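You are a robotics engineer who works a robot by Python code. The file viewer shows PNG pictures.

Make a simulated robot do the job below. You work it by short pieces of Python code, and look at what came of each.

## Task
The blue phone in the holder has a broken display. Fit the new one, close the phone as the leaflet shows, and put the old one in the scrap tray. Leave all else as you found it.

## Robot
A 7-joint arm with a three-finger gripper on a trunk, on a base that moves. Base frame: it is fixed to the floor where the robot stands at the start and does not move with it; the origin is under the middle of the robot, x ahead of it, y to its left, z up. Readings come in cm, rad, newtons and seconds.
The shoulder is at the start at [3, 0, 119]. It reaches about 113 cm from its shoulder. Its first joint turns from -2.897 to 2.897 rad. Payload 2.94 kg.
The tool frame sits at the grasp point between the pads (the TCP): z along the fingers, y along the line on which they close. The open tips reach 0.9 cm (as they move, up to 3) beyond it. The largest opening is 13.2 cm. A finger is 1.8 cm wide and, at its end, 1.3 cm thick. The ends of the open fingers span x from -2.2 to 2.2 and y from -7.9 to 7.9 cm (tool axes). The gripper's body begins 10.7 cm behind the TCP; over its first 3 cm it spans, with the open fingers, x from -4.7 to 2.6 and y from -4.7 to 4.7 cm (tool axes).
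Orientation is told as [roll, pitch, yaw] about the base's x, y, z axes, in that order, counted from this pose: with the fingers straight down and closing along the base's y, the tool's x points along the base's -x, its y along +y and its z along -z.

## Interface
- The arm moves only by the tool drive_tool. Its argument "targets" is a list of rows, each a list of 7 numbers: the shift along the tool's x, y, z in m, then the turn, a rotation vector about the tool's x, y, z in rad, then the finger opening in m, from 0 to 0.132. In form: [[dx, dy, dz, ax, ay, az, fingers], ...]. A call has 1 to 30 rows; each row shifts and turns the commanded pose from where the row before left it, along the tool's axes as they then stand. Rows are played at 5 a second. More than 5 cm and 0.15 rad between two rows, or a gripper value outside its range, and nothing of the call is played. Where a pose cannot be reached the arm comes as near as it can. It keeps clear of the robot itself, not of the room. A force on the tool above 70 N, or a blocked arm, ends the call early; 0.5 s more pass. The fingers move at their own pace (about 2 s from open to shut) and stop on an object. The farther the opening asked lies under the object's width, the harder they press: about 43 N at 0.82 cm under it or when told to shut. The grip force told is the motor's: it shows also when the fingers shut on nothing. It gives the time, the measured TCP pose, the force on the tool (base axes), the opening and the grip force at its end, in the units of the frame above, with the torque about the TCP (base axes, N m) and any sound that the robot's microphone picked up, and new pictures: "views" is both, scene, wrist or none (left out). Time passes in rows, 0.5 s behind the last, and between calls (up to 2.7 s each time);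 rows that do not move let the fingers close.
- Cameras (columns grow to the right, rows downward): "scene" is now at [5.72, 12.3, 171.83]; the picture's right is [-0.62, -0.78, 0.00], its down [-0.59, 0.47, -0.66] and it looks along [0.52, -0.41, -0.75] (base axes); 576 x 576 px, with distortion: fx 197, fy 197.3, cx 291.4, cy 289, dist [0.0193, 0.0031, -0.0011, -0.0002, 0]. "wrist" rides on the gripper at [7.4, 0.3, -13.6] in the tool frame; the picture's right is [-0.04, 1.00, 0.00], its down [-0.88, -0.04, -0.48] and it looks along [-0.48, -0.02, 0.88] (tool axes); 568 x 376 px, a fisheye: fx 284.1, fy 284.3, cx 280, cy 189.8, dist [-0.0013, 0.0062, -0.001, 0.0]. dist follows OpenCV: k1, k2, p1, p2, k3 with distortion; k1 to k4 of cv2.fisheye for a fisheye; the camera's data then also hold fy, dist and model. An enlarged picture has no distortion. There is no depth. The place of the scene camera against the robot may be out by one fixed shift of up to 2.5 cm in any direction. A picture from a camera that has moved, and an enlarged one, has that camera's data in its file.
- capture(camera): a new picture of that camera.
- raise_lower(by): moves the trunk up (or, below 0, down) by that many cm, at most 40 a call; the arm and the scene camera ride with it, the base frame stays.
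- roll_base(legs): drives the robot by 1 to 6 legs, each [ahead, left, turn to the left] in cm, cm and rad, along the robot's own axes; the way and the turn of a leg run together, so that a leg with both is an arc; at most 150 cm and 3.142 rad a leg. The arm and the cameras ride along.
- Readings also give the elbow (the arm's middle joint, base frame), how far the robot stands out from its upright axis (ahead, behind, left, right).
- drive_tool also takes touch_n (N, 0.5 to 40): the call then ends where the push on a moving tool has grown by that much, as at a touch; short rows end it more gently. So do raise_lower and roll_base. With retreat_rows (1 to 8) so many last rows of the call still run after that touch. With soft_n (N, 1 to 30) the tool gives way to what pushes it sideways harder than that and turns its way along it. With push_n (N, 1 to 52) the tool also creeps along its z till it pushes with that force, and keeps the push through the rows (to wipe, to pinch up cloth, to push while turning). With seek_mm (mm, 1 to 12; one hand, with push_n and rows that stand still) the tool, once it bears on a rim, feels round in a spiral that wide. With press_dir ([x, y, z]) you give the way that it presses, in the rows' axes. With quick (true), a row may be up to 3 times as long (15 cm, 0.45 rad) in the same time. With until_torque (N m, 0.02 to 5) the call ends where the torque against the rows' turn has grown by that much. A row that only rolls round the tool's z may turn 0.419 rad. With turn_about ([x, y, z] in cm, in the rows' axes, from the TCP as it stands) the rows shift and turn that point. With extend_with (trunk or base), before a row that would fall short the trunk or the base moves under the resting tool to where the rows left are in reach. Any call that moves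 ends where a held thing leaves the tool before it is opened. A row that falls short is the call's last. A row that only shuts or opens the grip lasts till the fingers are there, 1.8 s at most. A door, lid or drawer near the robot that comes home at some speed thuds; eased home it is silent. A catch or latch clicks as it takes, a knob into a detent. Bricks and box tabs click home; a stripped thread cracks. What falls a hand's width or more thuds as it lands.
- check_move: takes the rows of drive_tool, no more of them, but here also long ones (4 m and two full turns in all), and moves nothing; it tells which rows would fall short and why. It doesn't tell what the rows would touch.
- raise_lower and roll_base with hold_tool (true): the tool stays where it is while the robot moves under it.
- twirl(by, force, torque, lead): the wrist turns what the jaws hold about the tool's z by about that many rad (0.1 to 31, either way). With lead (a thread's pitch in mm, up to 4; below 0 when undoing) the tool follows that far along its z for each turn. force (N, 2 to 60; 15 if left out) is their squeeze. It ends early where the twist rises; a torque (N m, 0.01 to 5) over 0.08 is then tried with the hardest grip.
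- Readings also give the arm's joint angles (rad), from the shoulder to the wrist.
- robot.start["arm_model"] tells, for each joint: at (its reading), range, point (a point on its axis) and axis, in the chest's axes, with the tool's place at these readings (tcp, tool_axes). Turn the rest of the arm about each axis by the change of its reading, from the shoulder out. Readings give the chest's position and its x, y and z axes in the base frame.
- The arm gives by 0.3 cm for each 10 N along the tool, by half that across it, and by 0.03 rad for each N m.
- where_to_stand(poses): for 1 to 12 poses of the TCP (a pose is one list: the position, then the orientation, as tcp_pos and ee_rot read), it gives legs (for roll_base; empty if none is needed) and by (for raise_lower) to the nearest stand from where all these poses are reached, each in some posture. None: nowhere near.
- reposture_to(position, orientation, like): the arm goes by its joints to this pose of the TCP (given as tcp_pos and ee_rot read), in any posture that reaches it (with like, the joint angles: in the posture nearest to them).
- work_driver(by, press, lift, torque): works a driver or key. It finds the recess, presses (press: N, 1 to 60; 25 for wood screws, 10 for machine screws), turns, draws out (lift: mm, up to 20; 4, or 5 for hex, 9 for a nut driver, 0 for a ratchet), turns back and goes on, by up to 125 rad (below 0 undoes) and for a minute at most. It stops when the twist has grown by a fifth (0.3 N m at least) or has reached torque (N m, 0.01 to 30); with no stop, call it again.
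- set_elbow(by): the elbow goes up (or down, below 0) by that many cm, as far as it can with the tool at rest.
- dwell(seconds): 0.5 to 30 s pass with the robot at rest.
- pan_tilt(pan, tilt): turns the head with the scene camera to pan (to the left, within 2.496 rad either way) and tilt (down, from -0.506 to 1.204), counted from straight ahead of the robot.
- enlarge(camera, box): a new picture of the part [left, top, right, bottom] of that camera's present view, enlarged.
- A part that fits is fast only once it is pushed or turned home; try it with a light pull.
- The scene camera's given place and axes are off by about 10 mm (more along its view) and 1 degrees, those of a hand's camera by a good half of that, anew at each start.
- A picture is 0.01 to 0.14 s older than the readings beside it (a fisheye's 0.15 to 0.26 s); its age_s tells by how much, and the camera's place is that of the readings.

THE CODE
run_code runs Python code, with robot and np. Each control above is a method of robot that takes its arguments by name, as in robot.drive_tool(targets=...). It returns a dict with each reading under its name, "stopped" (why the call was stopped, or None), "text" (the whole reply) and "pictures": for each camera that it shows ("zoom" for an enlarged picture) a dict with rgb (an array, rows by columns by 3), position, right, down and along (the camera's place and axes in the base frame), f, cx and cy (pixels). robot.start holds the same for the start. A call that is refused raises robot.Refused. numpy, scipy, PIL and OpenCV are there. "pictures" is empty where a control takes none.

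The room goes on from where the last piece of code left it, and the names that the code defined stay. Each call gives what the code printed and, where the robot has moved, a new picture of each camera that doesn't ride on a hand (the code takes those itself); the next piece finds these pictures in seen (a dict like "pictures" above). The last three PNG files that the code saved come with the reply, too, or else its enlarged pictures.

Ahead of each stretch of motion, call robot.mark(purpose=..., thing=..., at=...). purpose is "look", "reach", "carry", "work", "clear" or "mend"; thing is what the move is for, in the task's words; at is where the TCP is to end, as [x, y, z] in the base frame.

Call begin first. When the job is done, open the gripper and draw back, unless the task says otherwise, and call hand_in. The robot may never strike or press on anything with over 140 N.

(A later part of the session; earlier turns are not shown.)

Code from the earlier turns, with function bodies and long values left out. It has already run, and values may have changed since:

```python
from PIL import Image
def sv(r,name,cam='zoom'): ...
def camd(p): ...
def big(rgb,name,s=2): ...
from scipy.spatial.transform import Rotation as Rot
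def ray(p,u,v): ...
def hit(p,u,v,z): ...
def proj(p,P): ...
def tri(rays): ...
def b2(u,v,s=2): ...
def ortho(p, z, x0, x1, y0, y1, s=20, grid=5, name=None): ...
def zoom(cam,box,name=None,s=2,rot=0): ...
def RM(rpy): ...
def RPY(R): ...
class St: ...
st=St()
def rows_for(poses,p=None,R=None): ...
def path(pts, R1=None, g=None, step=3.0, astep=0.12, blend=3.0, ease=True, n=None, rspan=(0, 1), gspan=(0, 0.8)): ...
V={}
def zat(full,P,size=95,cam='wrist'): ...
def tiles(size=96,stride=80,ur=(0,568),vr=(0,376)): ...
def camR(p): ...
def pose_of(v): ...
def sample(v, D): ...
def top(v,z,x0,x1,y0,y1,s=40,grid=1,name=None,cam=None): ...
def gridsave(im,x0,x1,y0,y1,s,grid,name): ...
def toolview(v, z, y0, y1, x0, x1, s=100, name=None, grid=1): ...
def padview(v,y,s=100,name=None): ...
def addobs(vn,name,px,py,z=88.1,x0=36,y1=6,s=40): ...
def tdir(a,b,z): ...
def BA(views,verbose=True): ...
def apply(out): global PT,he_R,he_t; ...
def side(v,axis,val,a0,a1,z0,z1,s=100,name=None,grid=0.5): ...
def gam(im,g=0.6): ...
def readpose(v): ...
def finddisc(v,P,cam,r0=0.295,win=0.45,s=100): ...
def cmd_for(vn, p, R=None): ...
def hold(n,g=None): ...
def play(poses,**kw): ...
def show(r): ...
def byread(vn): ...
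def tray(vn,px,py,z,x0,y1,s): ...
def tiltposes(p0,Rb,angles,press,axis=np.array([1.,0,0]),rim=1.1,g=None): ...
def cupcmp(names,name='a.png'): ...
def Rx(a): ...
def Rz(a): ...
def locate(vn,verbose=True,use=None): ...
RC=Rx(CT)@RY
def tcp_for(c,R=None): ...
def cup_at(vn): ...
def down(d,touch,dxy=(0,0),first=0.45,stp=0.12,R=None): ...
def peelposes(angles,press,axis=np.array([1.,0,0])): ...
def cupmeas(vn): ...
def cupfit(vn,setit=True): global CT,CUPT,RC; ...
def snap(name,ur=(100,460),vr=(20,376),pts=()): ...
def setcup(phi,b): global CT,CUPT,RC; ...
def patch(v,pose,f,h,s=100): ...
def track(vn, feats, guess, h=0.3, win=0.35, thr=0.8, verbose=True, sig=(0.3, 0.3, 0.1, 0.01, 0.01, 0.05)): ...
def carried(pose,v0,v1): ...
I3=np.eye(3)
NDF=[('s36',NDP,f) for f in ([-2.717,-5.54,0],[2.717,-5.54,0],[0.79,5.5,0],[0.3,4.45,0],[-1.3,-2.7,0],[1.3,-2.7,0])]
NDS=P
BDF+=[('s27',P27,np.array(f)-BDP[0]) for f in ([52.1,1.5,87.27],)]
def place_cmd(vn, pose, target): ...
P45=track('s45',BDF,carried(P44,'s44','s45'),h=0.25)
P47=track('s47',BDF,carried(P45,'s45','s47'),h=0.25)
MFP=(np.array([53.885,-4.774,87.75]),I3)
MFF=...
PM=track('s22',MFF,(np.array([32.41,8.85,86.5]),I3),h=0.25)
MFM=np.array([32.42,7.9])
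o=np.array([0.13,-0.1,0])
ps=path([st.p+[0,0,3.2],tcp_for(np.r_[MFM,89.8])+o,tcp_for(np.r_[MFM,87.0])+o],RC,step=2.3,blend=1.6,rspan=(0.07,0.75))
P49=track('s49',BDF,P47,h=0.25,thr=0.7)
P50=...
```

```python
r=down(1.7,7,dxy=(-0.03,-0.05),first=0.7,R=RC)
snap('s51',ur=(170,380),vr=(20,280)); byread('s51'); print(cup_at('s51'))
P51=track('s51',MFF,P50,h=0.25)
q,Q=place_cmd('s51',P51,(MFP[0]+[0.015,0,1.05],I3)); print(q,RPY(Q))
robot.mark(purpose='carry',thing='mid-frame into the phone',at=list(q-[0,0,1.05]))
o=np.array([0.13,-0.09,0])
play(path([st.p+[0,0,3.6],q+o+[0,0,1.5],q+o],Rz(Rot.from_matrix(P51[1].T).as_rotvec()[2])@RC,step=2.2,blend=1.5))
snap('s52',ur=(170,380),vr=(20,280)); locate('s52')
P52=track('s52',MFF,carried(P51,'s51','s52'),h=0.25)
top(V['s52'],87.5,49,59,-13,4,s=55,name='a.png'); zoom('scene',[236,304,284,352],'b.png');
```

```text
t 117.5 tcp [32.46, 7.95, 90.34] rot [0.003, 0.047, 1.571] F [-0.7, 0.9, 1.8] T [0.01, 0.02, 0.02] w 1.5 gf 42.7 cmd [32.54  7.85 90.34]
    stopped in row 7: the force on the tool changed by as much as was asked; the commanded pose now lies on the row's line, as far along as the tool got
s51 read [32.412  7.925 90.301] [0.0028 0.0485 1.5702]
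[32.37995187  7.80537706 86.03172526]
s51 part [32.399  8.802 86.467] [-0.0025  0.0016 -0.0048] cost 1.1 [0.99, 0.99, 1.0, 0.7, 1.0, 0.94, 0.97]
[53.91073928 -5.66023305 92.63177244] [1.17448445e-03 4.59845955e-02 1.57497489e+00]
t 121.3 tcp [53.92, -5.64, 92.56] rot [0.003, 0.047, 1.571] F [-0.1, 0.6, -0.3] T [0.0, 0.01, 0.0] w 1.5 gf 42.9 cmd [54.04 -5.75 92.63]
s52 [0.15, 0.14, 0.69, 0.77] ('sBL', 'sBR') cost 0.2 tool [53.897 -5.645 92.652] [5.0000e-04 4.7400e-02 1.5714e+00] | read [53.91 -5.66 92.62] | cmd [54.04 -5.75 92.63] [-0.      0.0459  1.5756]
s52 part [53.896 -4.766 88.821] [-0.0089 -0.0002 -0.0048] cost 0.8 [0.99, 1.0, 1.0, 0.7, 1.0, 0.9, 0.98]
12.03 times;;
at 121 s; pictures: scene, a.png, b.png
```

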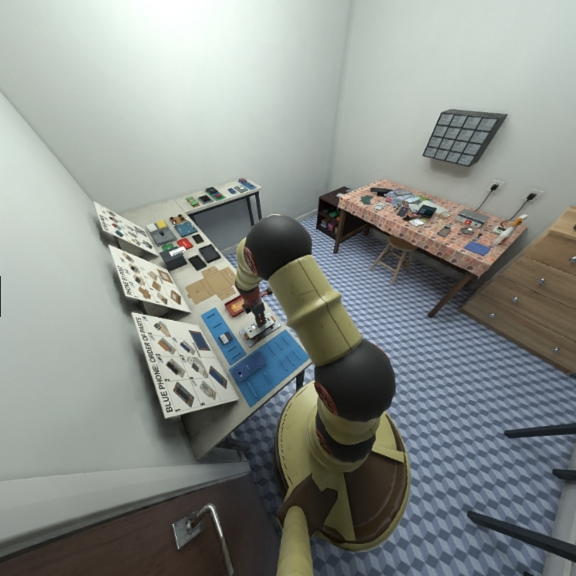

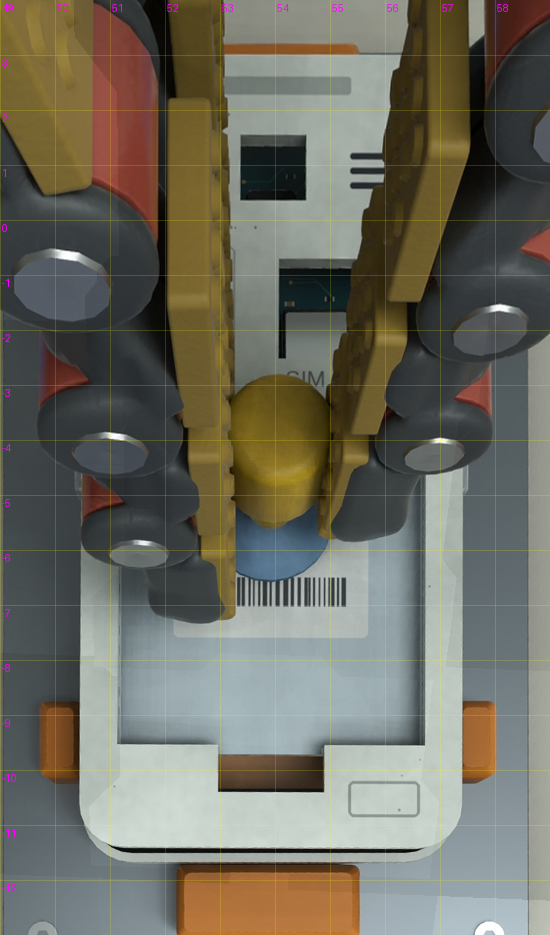

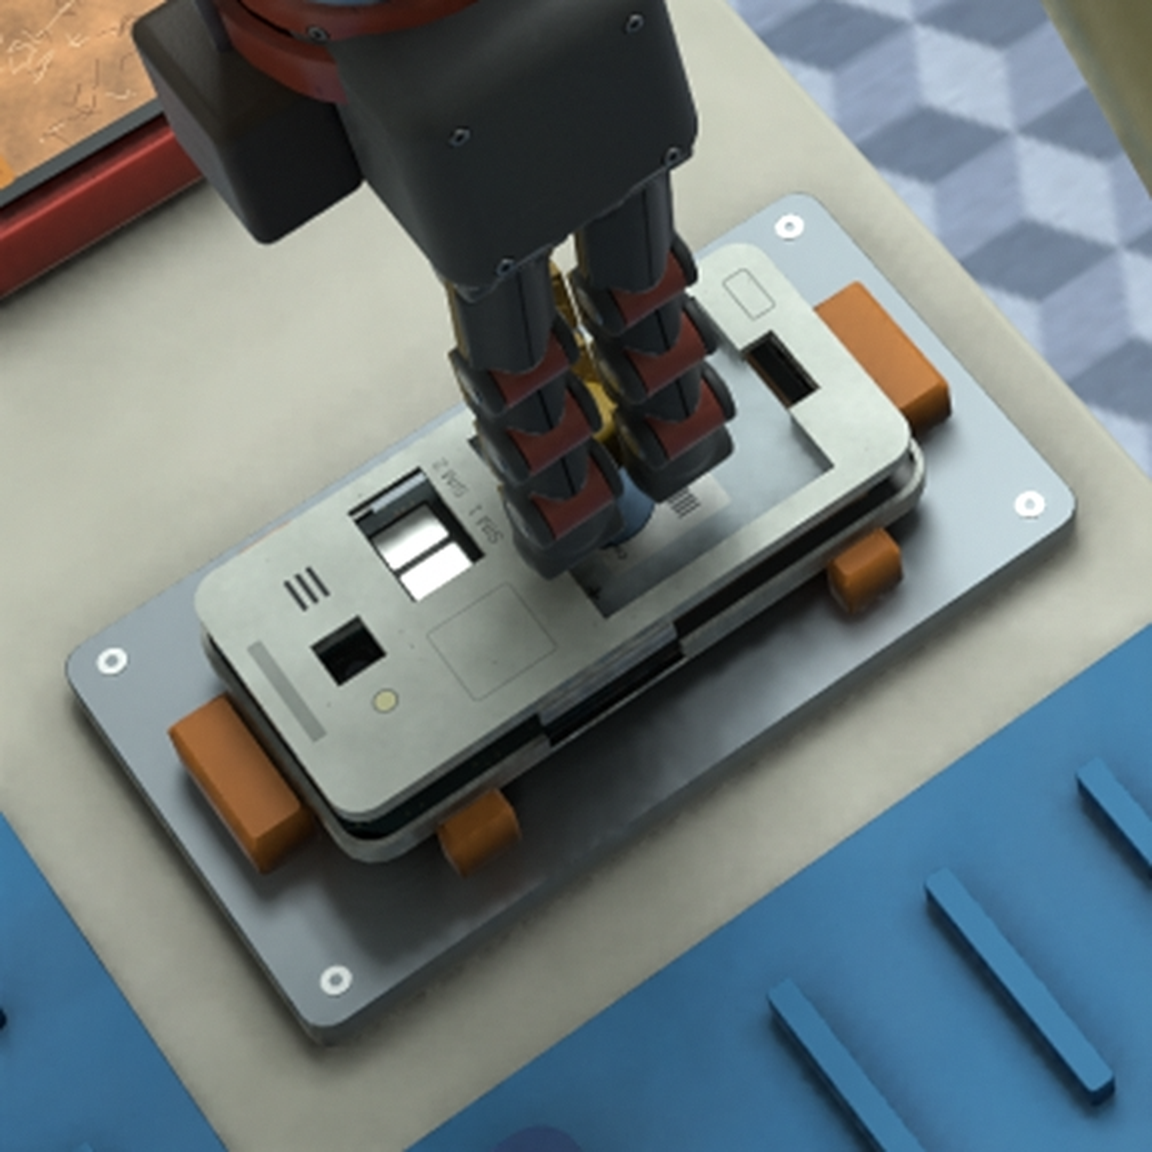

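```python
r=down(1.5,3,dxy=(0,-0.02),first=0.2,stp=0.13,R=Rz(0.004)@Rx(0.005)@st.R)
snap('s53',ur=(170,380),vr=(20,280)); locate('s53'); print(cup_at('s53'))
P53=track('s53',MFF,carried(P52,'s52','s53'),h=0.25)
top(V['s53'],87.75,49,59,-13,4,s=60,name='a.png'); zoom('scene',[236,304,284,352],'b.png');
```

```text
t 123.5 tcp [54.08, -5.64, 91.69] rot [0.002, 0.048, 1.58] F [0.1, 0.1, 0.1] T [0.0, -0.03, 0.0] w 1.44 gf 42.9 cmd [54.04 -5.77 91.69]
    stopped in row 8: the force on the tool changed by as much as was asked; the commanded pose now lies on the row's line, as far along as the tool got
s53 [0.24, 0.21, 0.68, 0.79] ('sBL', 'sBR') cost 0.7 tool [53.953 -5.631 91.671] [0.0019 0.0488 1.5798] | read [54.01 -5.69 91.65] | cmd [54.04 -5.77 91.69] [-0.      0.0409  1.5796]
[53.92536811 -5.75231601 87.40141458]
s53 part [53.937 -4.761 87.847] [-0.0058 -0.0008  0.0031] cost 0.7 [0.99, 1.0, 1.0, 0.7, 1.0, 0.88, 0.99]
12.03 times;;
at 123 s; pictures: scene, a.png, b.png
```

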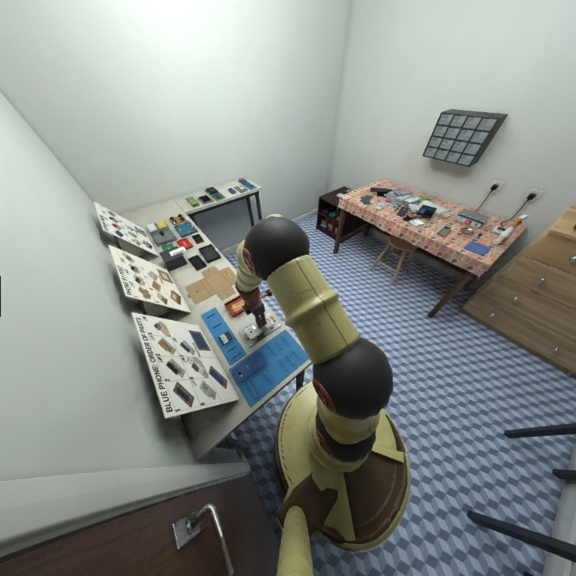

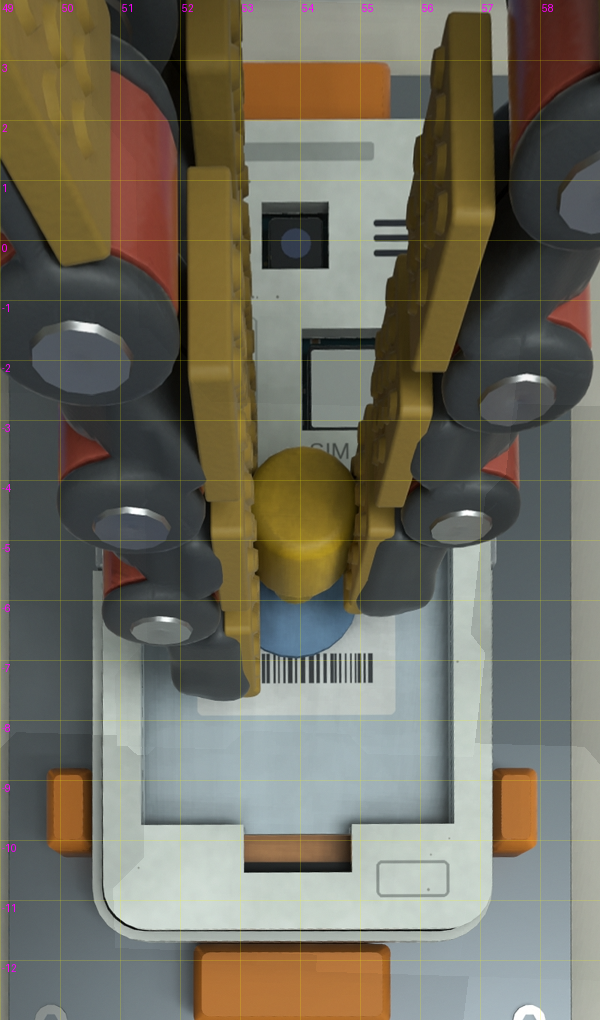

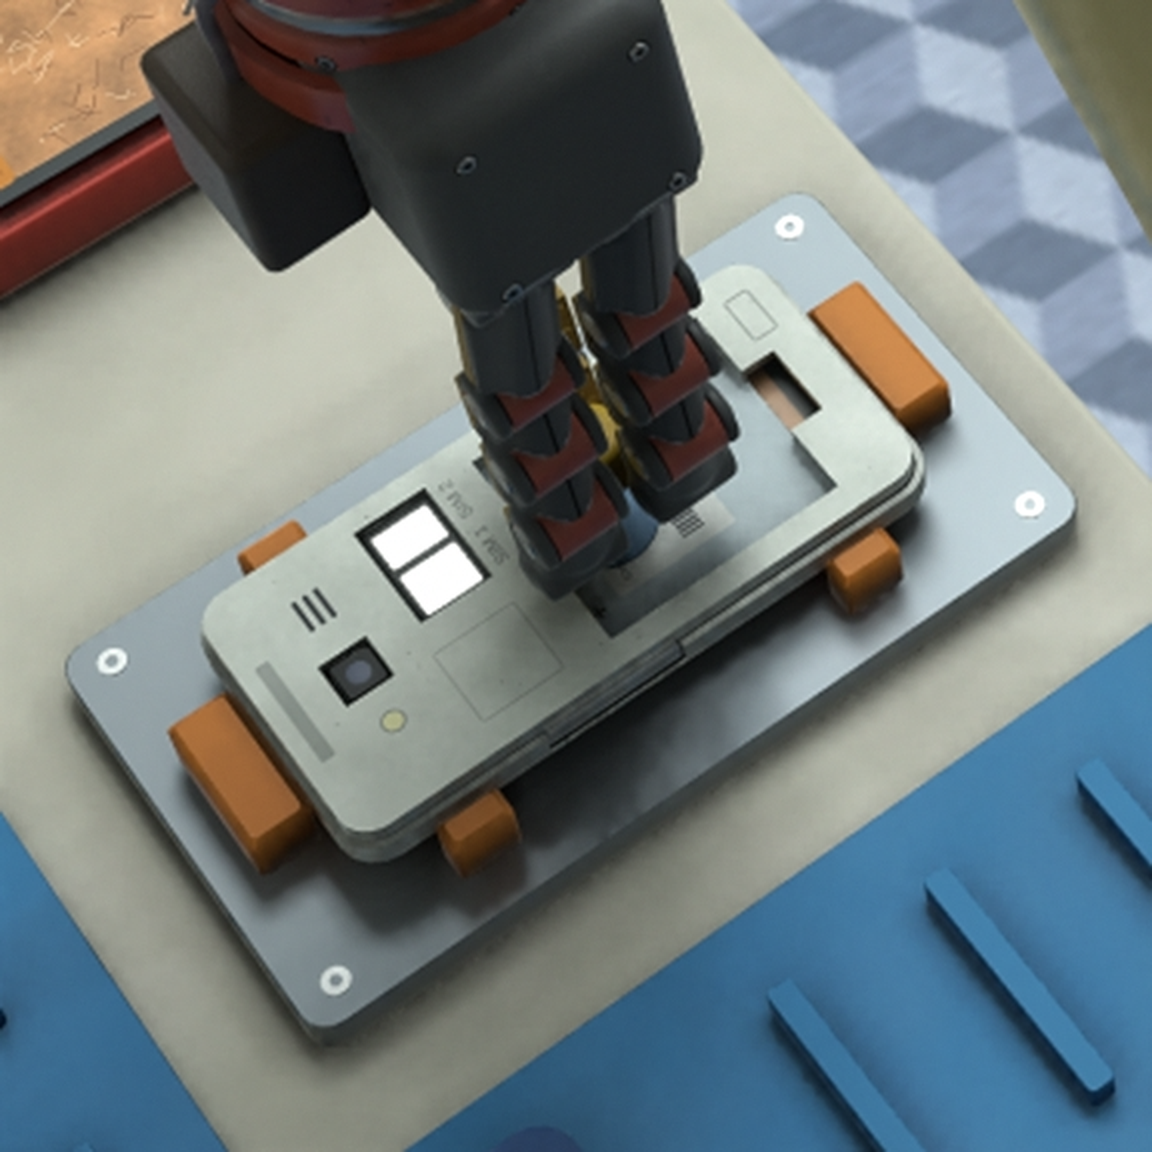

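```python
robot.mark(purpose='work',thing='press the mid-frame home',at=list(st.p-[0,0,0.1]))
r=down(1.0,18,dxy=(-0.04,0),first=0.12,stp=0.11)
snap('s54',ur=(170,380),vr=(20,280)); locate('s54'); print(cup_at('s54'))
P54=track('s54',MFF,MFP,h=0.25); cupfit('s54',False)
top(V['s54'],87.75,49,59,-13,4,s=60,name='a.png');
```

```text
t 125.9 tcp [53.95, -5.57, 91.54] rot [0.002, 0.048, 1.58] F [1.0, -0.8, 1.6] T [-0.01, -0.03, 0.0] w 1.44 gf 42.8 cmd [54.   -5.77 91.54]
    stopped in row 9: the force on the tool changed by as much as was asked; the commanded pose now lies on the row's line, as far along as the tool got
s54 [0.23, 0.24, 0.68, 0.78] ('sBL', 'sBR') cost 0.3 tool [53.942 -5.629 91.544] [0.0052 0.0495 1.5798] | read [53.92 -5.57 91.53] | cmd [54.   -5.77 91.54] [-0.      0.0409  1.5796]
[53.90136924 -5.75320283 87.27550528]
s54 part [53.919 -4.765 87.719] [-0.0036  0.0004  0.0002] cost 0.8 [0.99, 0.99, 1.0, 0.7, 0.99, 0.93, 0.96]
s54 cup tilt -0.046 foot offset 0.087
at 126 s; pictures: scene, a.png
```

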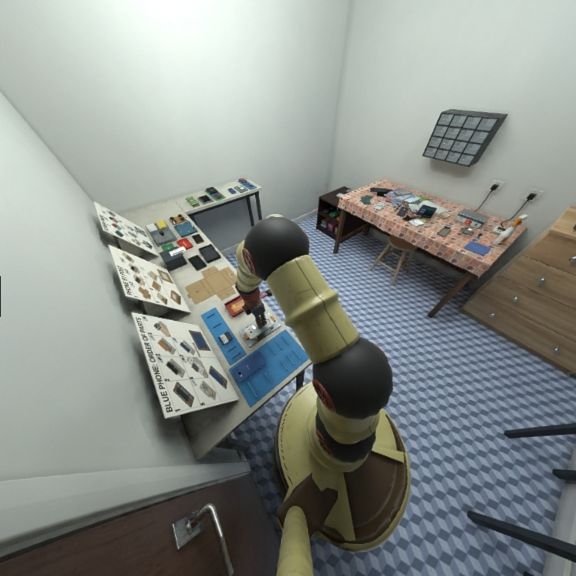

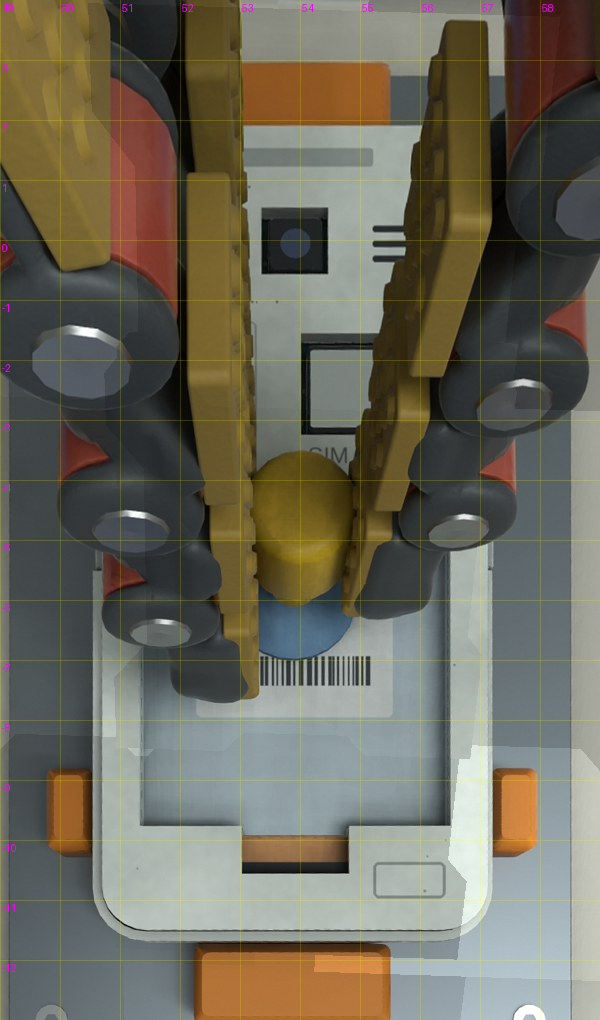

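```python
robot.mark(purpose='work',thing='try the mid-frame with a light pull',at=list(st.p))
r=play(path([st.p+[0,0,0.36]],n=6,ease=False),touch_n=4.0)
snap('s55',ur=(170,380),vr=(20,280)); locate('s55'); print(cup_at('s55'))
P55=track('s55',MFF,MFP,h=0.25)
top(V['s55'],87.75,49,59,-13,4,s=40,name='a.png');
```

```text
t 127.7 tcp [54.0, -5.57, 91.81] rot [0.002, 0.049, 1.58] F [-0.2, -1.0, 0.6] T [-0.01, -0.02, -0.02] w 1.44 gf 42.7 cmd [54.   -5.77 91.9 ]
s55 [0.22, 0.2, 0.7, 0.79] ('sBL', 'sBR') cost 0.7 tool [53.924 -5.599 91.826] [1.3000e-03 4.7700e-02 1.5795e+00] | read [53.93 -5.6  91.81] | cmd [54.   -5.77 91.9 ] [-0.      0.0409  1.5796]
[53.89929295 -5.71589837 87.55698206]
s55 part [53.918 -4.724 87.991] [-0.0088 -0.0004 -0.0003] cost 3.3 [0.99, 1.0, 1.0, 0.7, 1.0, 0.91, 0.99]
at 128 s; pictures: scene, a.png
```

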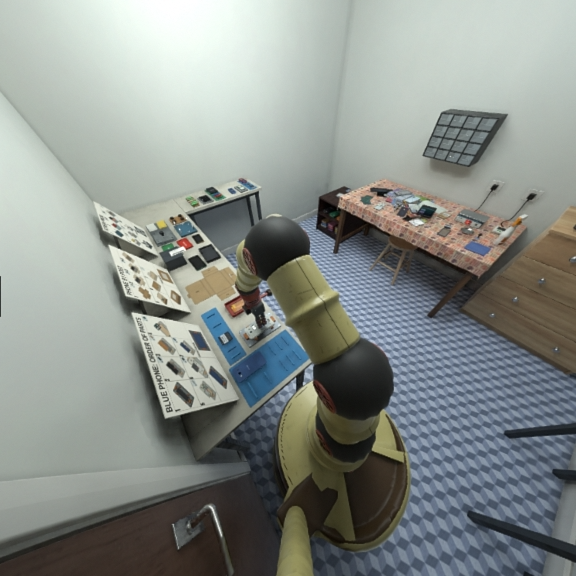

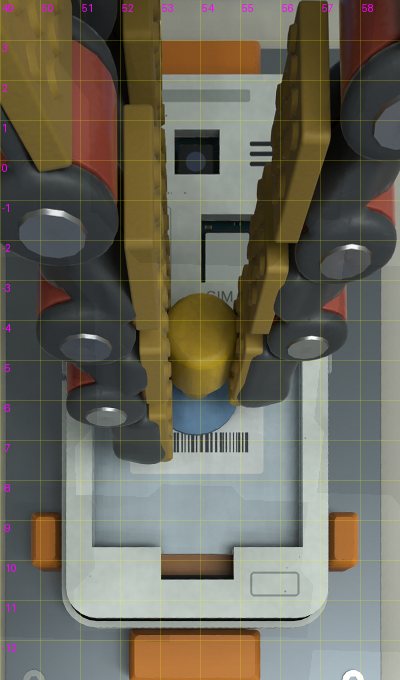

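```python
robot.mark(purpose='work',thing='press the mid-frame home',at=[53.93,-5.63,91.55])
x,y=st.p[0]-0.02,st.p[1]-0.02
r=play([(np.array([x,y,z]),st.R,0) for z in (92.35,92.35,92.0,91.7,91.45,91.2,90.95,90.75,90.6,90.6,90.6)],touch_n=38)
snap('s56',ur=(170,380),vr=(20,280)); locate('s56'); print(cup_at('s56'))
P56=track('s56',MFF,MFP,h=0.25); cupfit('s56',False)
top(V['s56'],87.75,49,59,-13,4,s=60,name='a.png');
```

```text
t 130.1 tcp [53.95, -5.57, 91.49] rot [0.004, 0.048, 1.582] F [-5.1, 1.2, 23.1] T [0.04, 0.17, 0.01] w 1.44 gf 43.4 cmd [53.98 -5.79 90.6 ]
    mean force: [-4.26, 1.14, 23.45]
s56 [0.23, 0.23, 0.69, 0.78] ('sBL', 'sBR') cost 0.1 tool [53.907 -5.674 91.539] [0.0031 0.0477 1.5801] | read [53.92 -5.64 91.51] | cmd [53.98 -5.79 90.6 ] [-0.      0.0409  1.5796]
[53.87508281 -5.7909437  87.26996401]
s56 part [53.892 -4.805 87.721] [-0.0038  0.0009  0.0005] cost 0.7 [0.99, 1.0, 1.0, 0.7, 1.0, 0.86, 0.96]
s56 cup tilt -0.043 foot offset 0.085
at 130 s; pictures: scene, a.png
```

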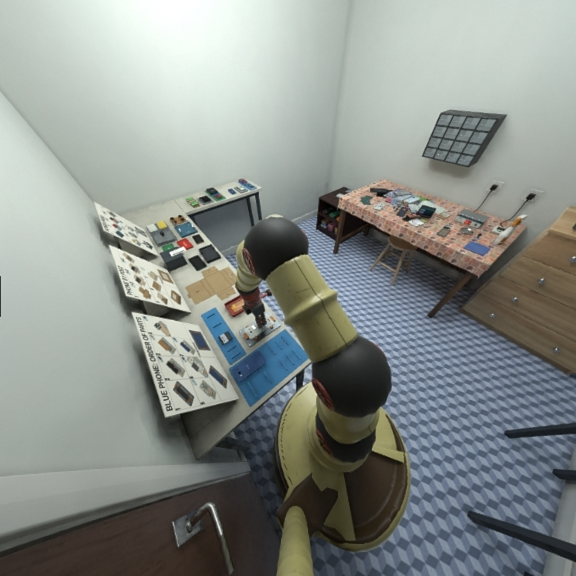

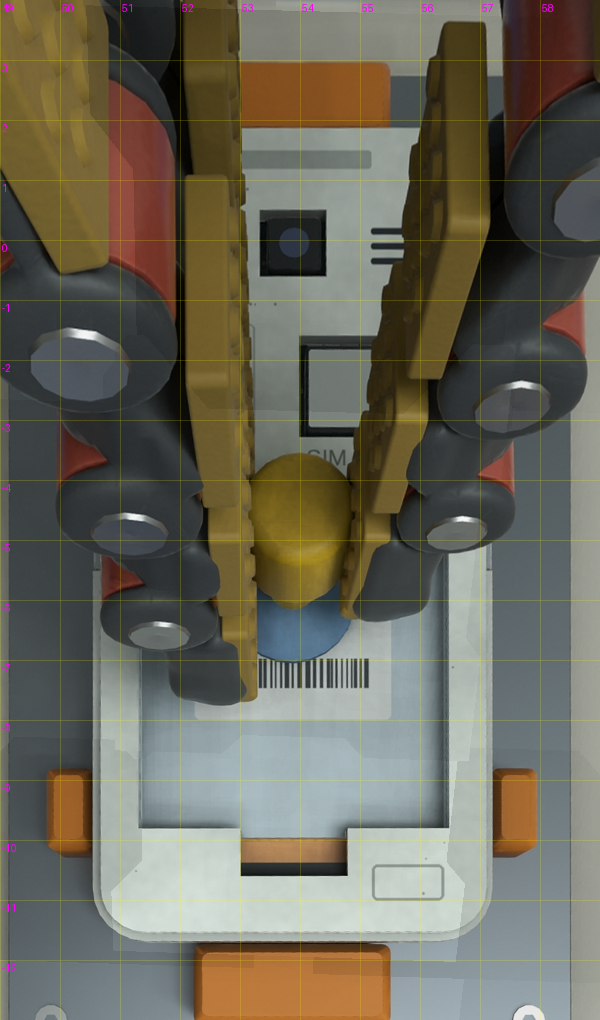

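```python
r=play([(np.array([x-0.06,y,z]),st.R,0) for z in (90.42,90.25,90.12,90.12,90.12)])
snap('s57',ur=(170,380),vr=(20,280)); locate('s57'); print(cup_at('s57'))
P57=track('s57',MFF,MFP,h=0.25); cupfit('s57',False)
a=top(V['s57'],87.75,49.5,58.3,-12.5,-4,s=75); b=top(V['s20'],87.75,49.5,58.3,-12.5,-4,s=75)
Image.fromarray(np.hstack([a,b])).save('a.png'); track('s20',MFF,MFP,h=0.25); zoom('scene',[236,304,284,352],'b.png');
```

```text
t 131.2 tcp [53.96, -5.55, 91.49] rot [0.002, 0.049, 1.582] F [-6.0, 0.9, 33.4] T [-0.04, 0.29, 0.03] w 1.44 gf 42.6 cmd [53.92 -5.79 90.12]
    mean force: [-5.84, -0.29, 34.42]
s57 [0.24, 0.22, 0.69, 0.79] ('sBL', 'sBR') cost 0.9 tool [53.917 -5.66  91.544] [0.0026 0.0493 1.5806] | read [53.97 -5.54 91.55] | cmd [53.92 -5.79 90.12] [-0.      0.0409  1.5796]
[53.88686375 -5.78352711 87.2752011 ]
s57 part [53.895 -4.807 87.725] [-0.0027  0.0009  0.0005] cost 0.6 [0.99, 1.0, 1.0, 0.7, 1.0, 0.91, 0.98]
s57 cup tilt -0.039 foot offset 0.075
s20 part [53.889 -4.775 87.743] [-0.0009  0.0004 -0.0009] cost 0.1 [0.99, 0.94, 0.99, 0.7, 0.98, 0.91, 0.98]
12.03 times;;
at 131 s; pictures: scene, a.png, b.png
```

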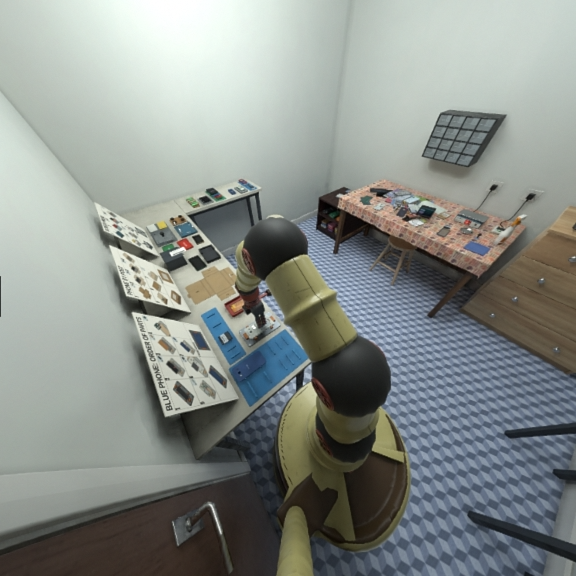

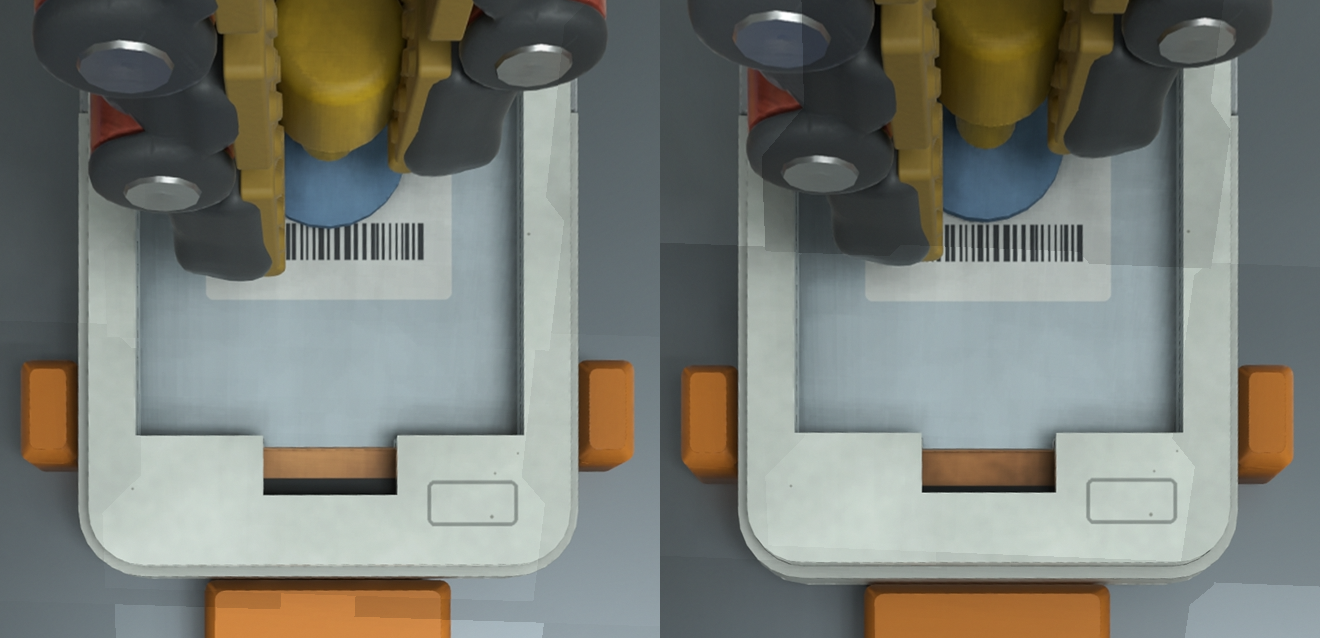

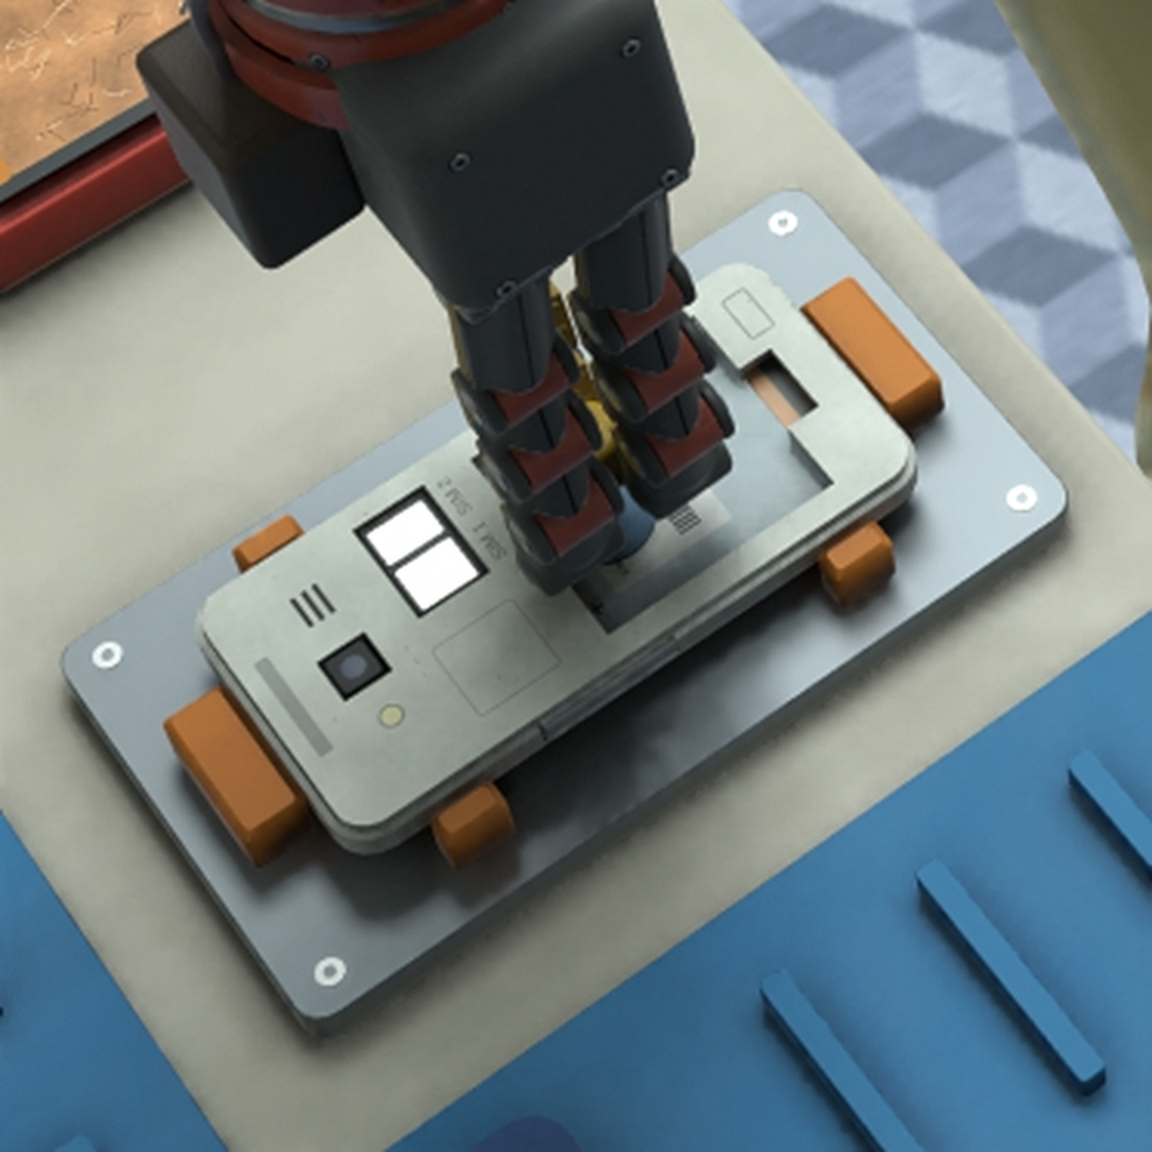

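```python
robot.mark(purpose='work',thing='try the mid-frame with a light pull',at=[53.92,-5.66,91.6])
r=play([(np.array([x,y,z]),st.R,0) for z in (90.9,91.55)])
r=play(path([st.p+[0,0,0.36]],n=6,ease=False),touch_n=3.5)
snap('s58',ur=(170,380),vr=(20,280)); locate('s58'); print(cup_at('s58'))
P58=track('s58',MFF,MFP,h=0.25)
top(V['s58'],87.75,49,59,-13,4,s=40,name='a.png');
```

```text
t 131.9 tcp [54.02, -5.53, 91.46] rot [0.004, 0.048, 1.582] F [-0.3, -2.0, -0.1] T [-0.06, -0.01, 0.03] w 1.44 gf 42.8 cmd [53.98 -5.79 91.55]
t 133.4 tcp [53.9, -5.6, 91.85] rot [0.003, 0.045, 1.58] F [-0.2, 0.8, -0.2] T [0.04, 0.0, 0.01] w 1.44 gf 43.4 cmd [53.98 -5.79 91.91]
s58 [0.24, 0.2, 0.7, 0.78] ('sBL', 'sBR') cost 0.2 tool [53.834 -5.643 91.819] [0.0046 0.0456 1.5809] | read [53.88 -5.62 91.86] | cmd [53.98 -5.79 91.91] [-0.      0.0409  1.5796]
[53.79540222 -5.75079307 87.54931907]
s58 part [53.807 -4.773 87.986] [-0.0154  0.0029 -0.0019] cost 3.9 [0.98, 1.0, 1.0, 0.7, 1.0, 0.9, 0.98]
at 133 s; pictures: scene, a.png
```

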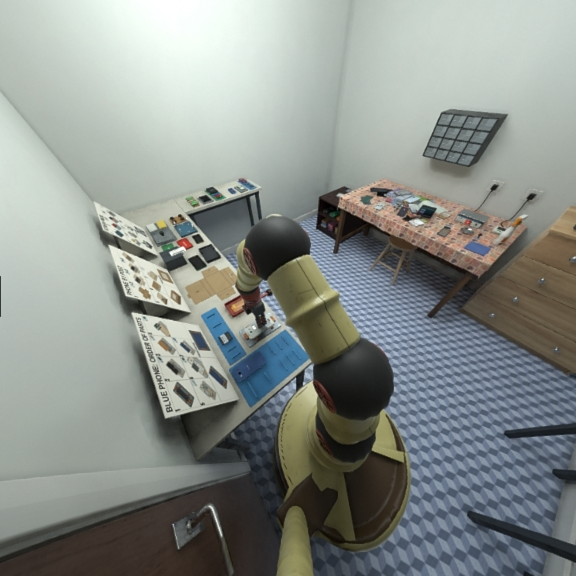

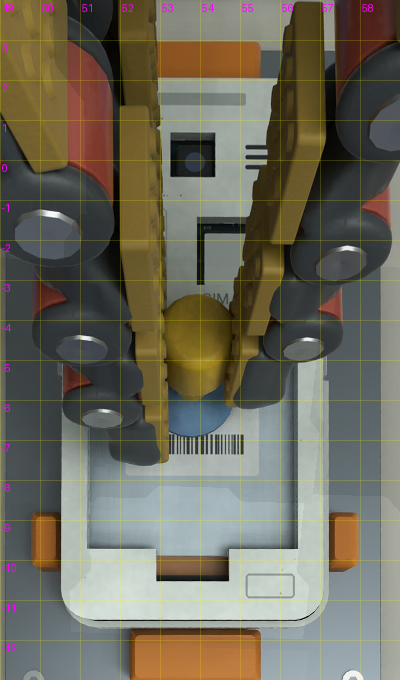

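```python
robot.mark(purpose='work',thing='seat the mid-frame and peel the cup off',at=[53.92,-5.66,91.55])
r=down(0.85,6,dxy=(0.03,0),first=0.12,stp=0.12)
snap('s59',ur=(170,380),vr=(20,280)); locate('s59'); print(cup_at('s59'))
P59=track('s59',MFF,MFP,h=0.25); cupfit('s59')
if P59[0][2]<87.77:
    ps=peelposes([0.02,0.11,0.21,0.31,0.40,0.40,0.40,0.40],[0.25,0.3,0.33,0.35,0.35,0.6,0.85,0.85])
    play(ps)
    snap('s60',ur=(170,380),vr=(20,280)); locate('s60')
    P60=track('s60',MFF,MFP,h=0.25); cupfit('s60',False)
    top(V['s60'],87.75,49,59,-13,4,s=50,name='a.png')
```

```text
t 135.2 tcp [54.07, -5.65, 91.62] rot [0.001, 0.045, 1.581] F [-0.5, -0.5, 1.0] T [-0.01, -0.02, -0.02] w 1.44 gf 43.0 cmd [54.01 -5.79 91.62]
    stopped in row 7: the force on the tool changed by as much as was asked; the commanded pose now lies on the row's line, as far along as the tool got
s59 [0.22, 0.23, 0.69, 0.8] ('sBL', 'sBR') cost 0.3 tool [53.936 -5.633 91.543] [0.0026 0.0453 1.5814] | read [53.98 -5.65 91.6 ] | cmd [54.01 -5.79 91.62] [-0.      0.0409  1.5796]
[53.90551394 -5.73984936 87.27351507]
s59 part [53.913 -4.77  87.721] [-0.0033 -0.0001 -0.    ] cost 0.7 [0.99, 1.0, 1.0, 0.7, 1.0, 0.92, 0.97]
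s59 cup tilt -0.033 foot offset 0.063
t 136.9 tcp [53.96, -7.56, 91.5] rot [0.0, -0.364, 1.585] F [-2.9, 1.4, 20.0] T [0.24, 0.16, -0.01] w 1.44 gf 42.9 cmd [54.01 -7.55 90.9 ]
    heard: snap
s60 [0.36, 0.22, 0.53, 0.62] ('sBL', 'sBR') cost 0.5 tool [53.933 -7.555 91.568] [ 1.4000e-03 -3.6250e-01  1.5841e+00] | read [53.9  -7.62 91.51] | cmd [54.01 -7.55 90.9 ] [-0.0037 -0.359   1.5802]
s60 part [53.887 -4.762 87.712] [-0.0002  0.0043 -0.0003] cost 3.5 [0.99, 0.93, 0.97, 0.45, 0.98, 0.9, 0.99]
s60 cup tilt -0.000 foot offset 0.003
at 137 s; pictures: scene, a.png
```

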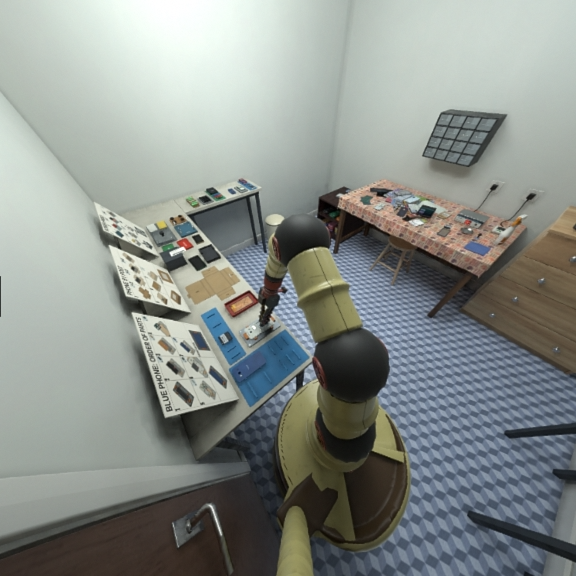

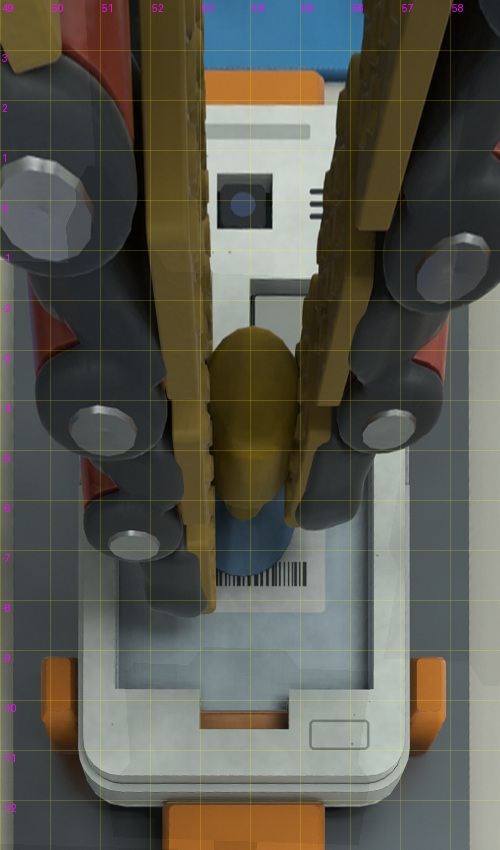

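```python
q=st.p+[0,7.9,0.42]
robot.mark(purpose='work',thing='press the camera end of the mid-frame home',at=list(q+[0,0,0.65]))
ps=path([st.p+[0,0,2.4],q+[0,0,2.0],q+[0,0,0.85]],step=1.8,blend=0.9)
ps+=[(q+[0,0,d],st.R,0) for d in (0.55,0.25,0,0)]
play(ps)
snap('s61',ur=(170,380),vr=(20,200)); locate('s61'); cupfit('s61',False); cupcmp(['s10','s60','s61'],'c.png')
zoom('scene',[236,304,284,352],'b.png');
```

```text
t 139.4 tcp [54.17, 0.43, 91.97] rot [-0.004, -0.361, 1.582] F [-2.0, 0.0, 19.7] T [0.11, 0.1, 0.02] w 1.44 gf 42.7 cmd [54.01  0.35 91.32]
s61 [0.76, 0.75, -0.0, -0.0] ('sTL', 'sTR') cost 0.7 tool [54.085  0.418 92.059] [-0.0021 -0.3603  1.5855] | read [54.09  0.44 91.97] | cmd [54.01  0.35 91.32] [-0.0037 -0.359   1.5802]
s61 cup tilt -0.063 foot offset 0.047
12.03 times;;
at 139 s; pictures: scene, c.png, b.png
```

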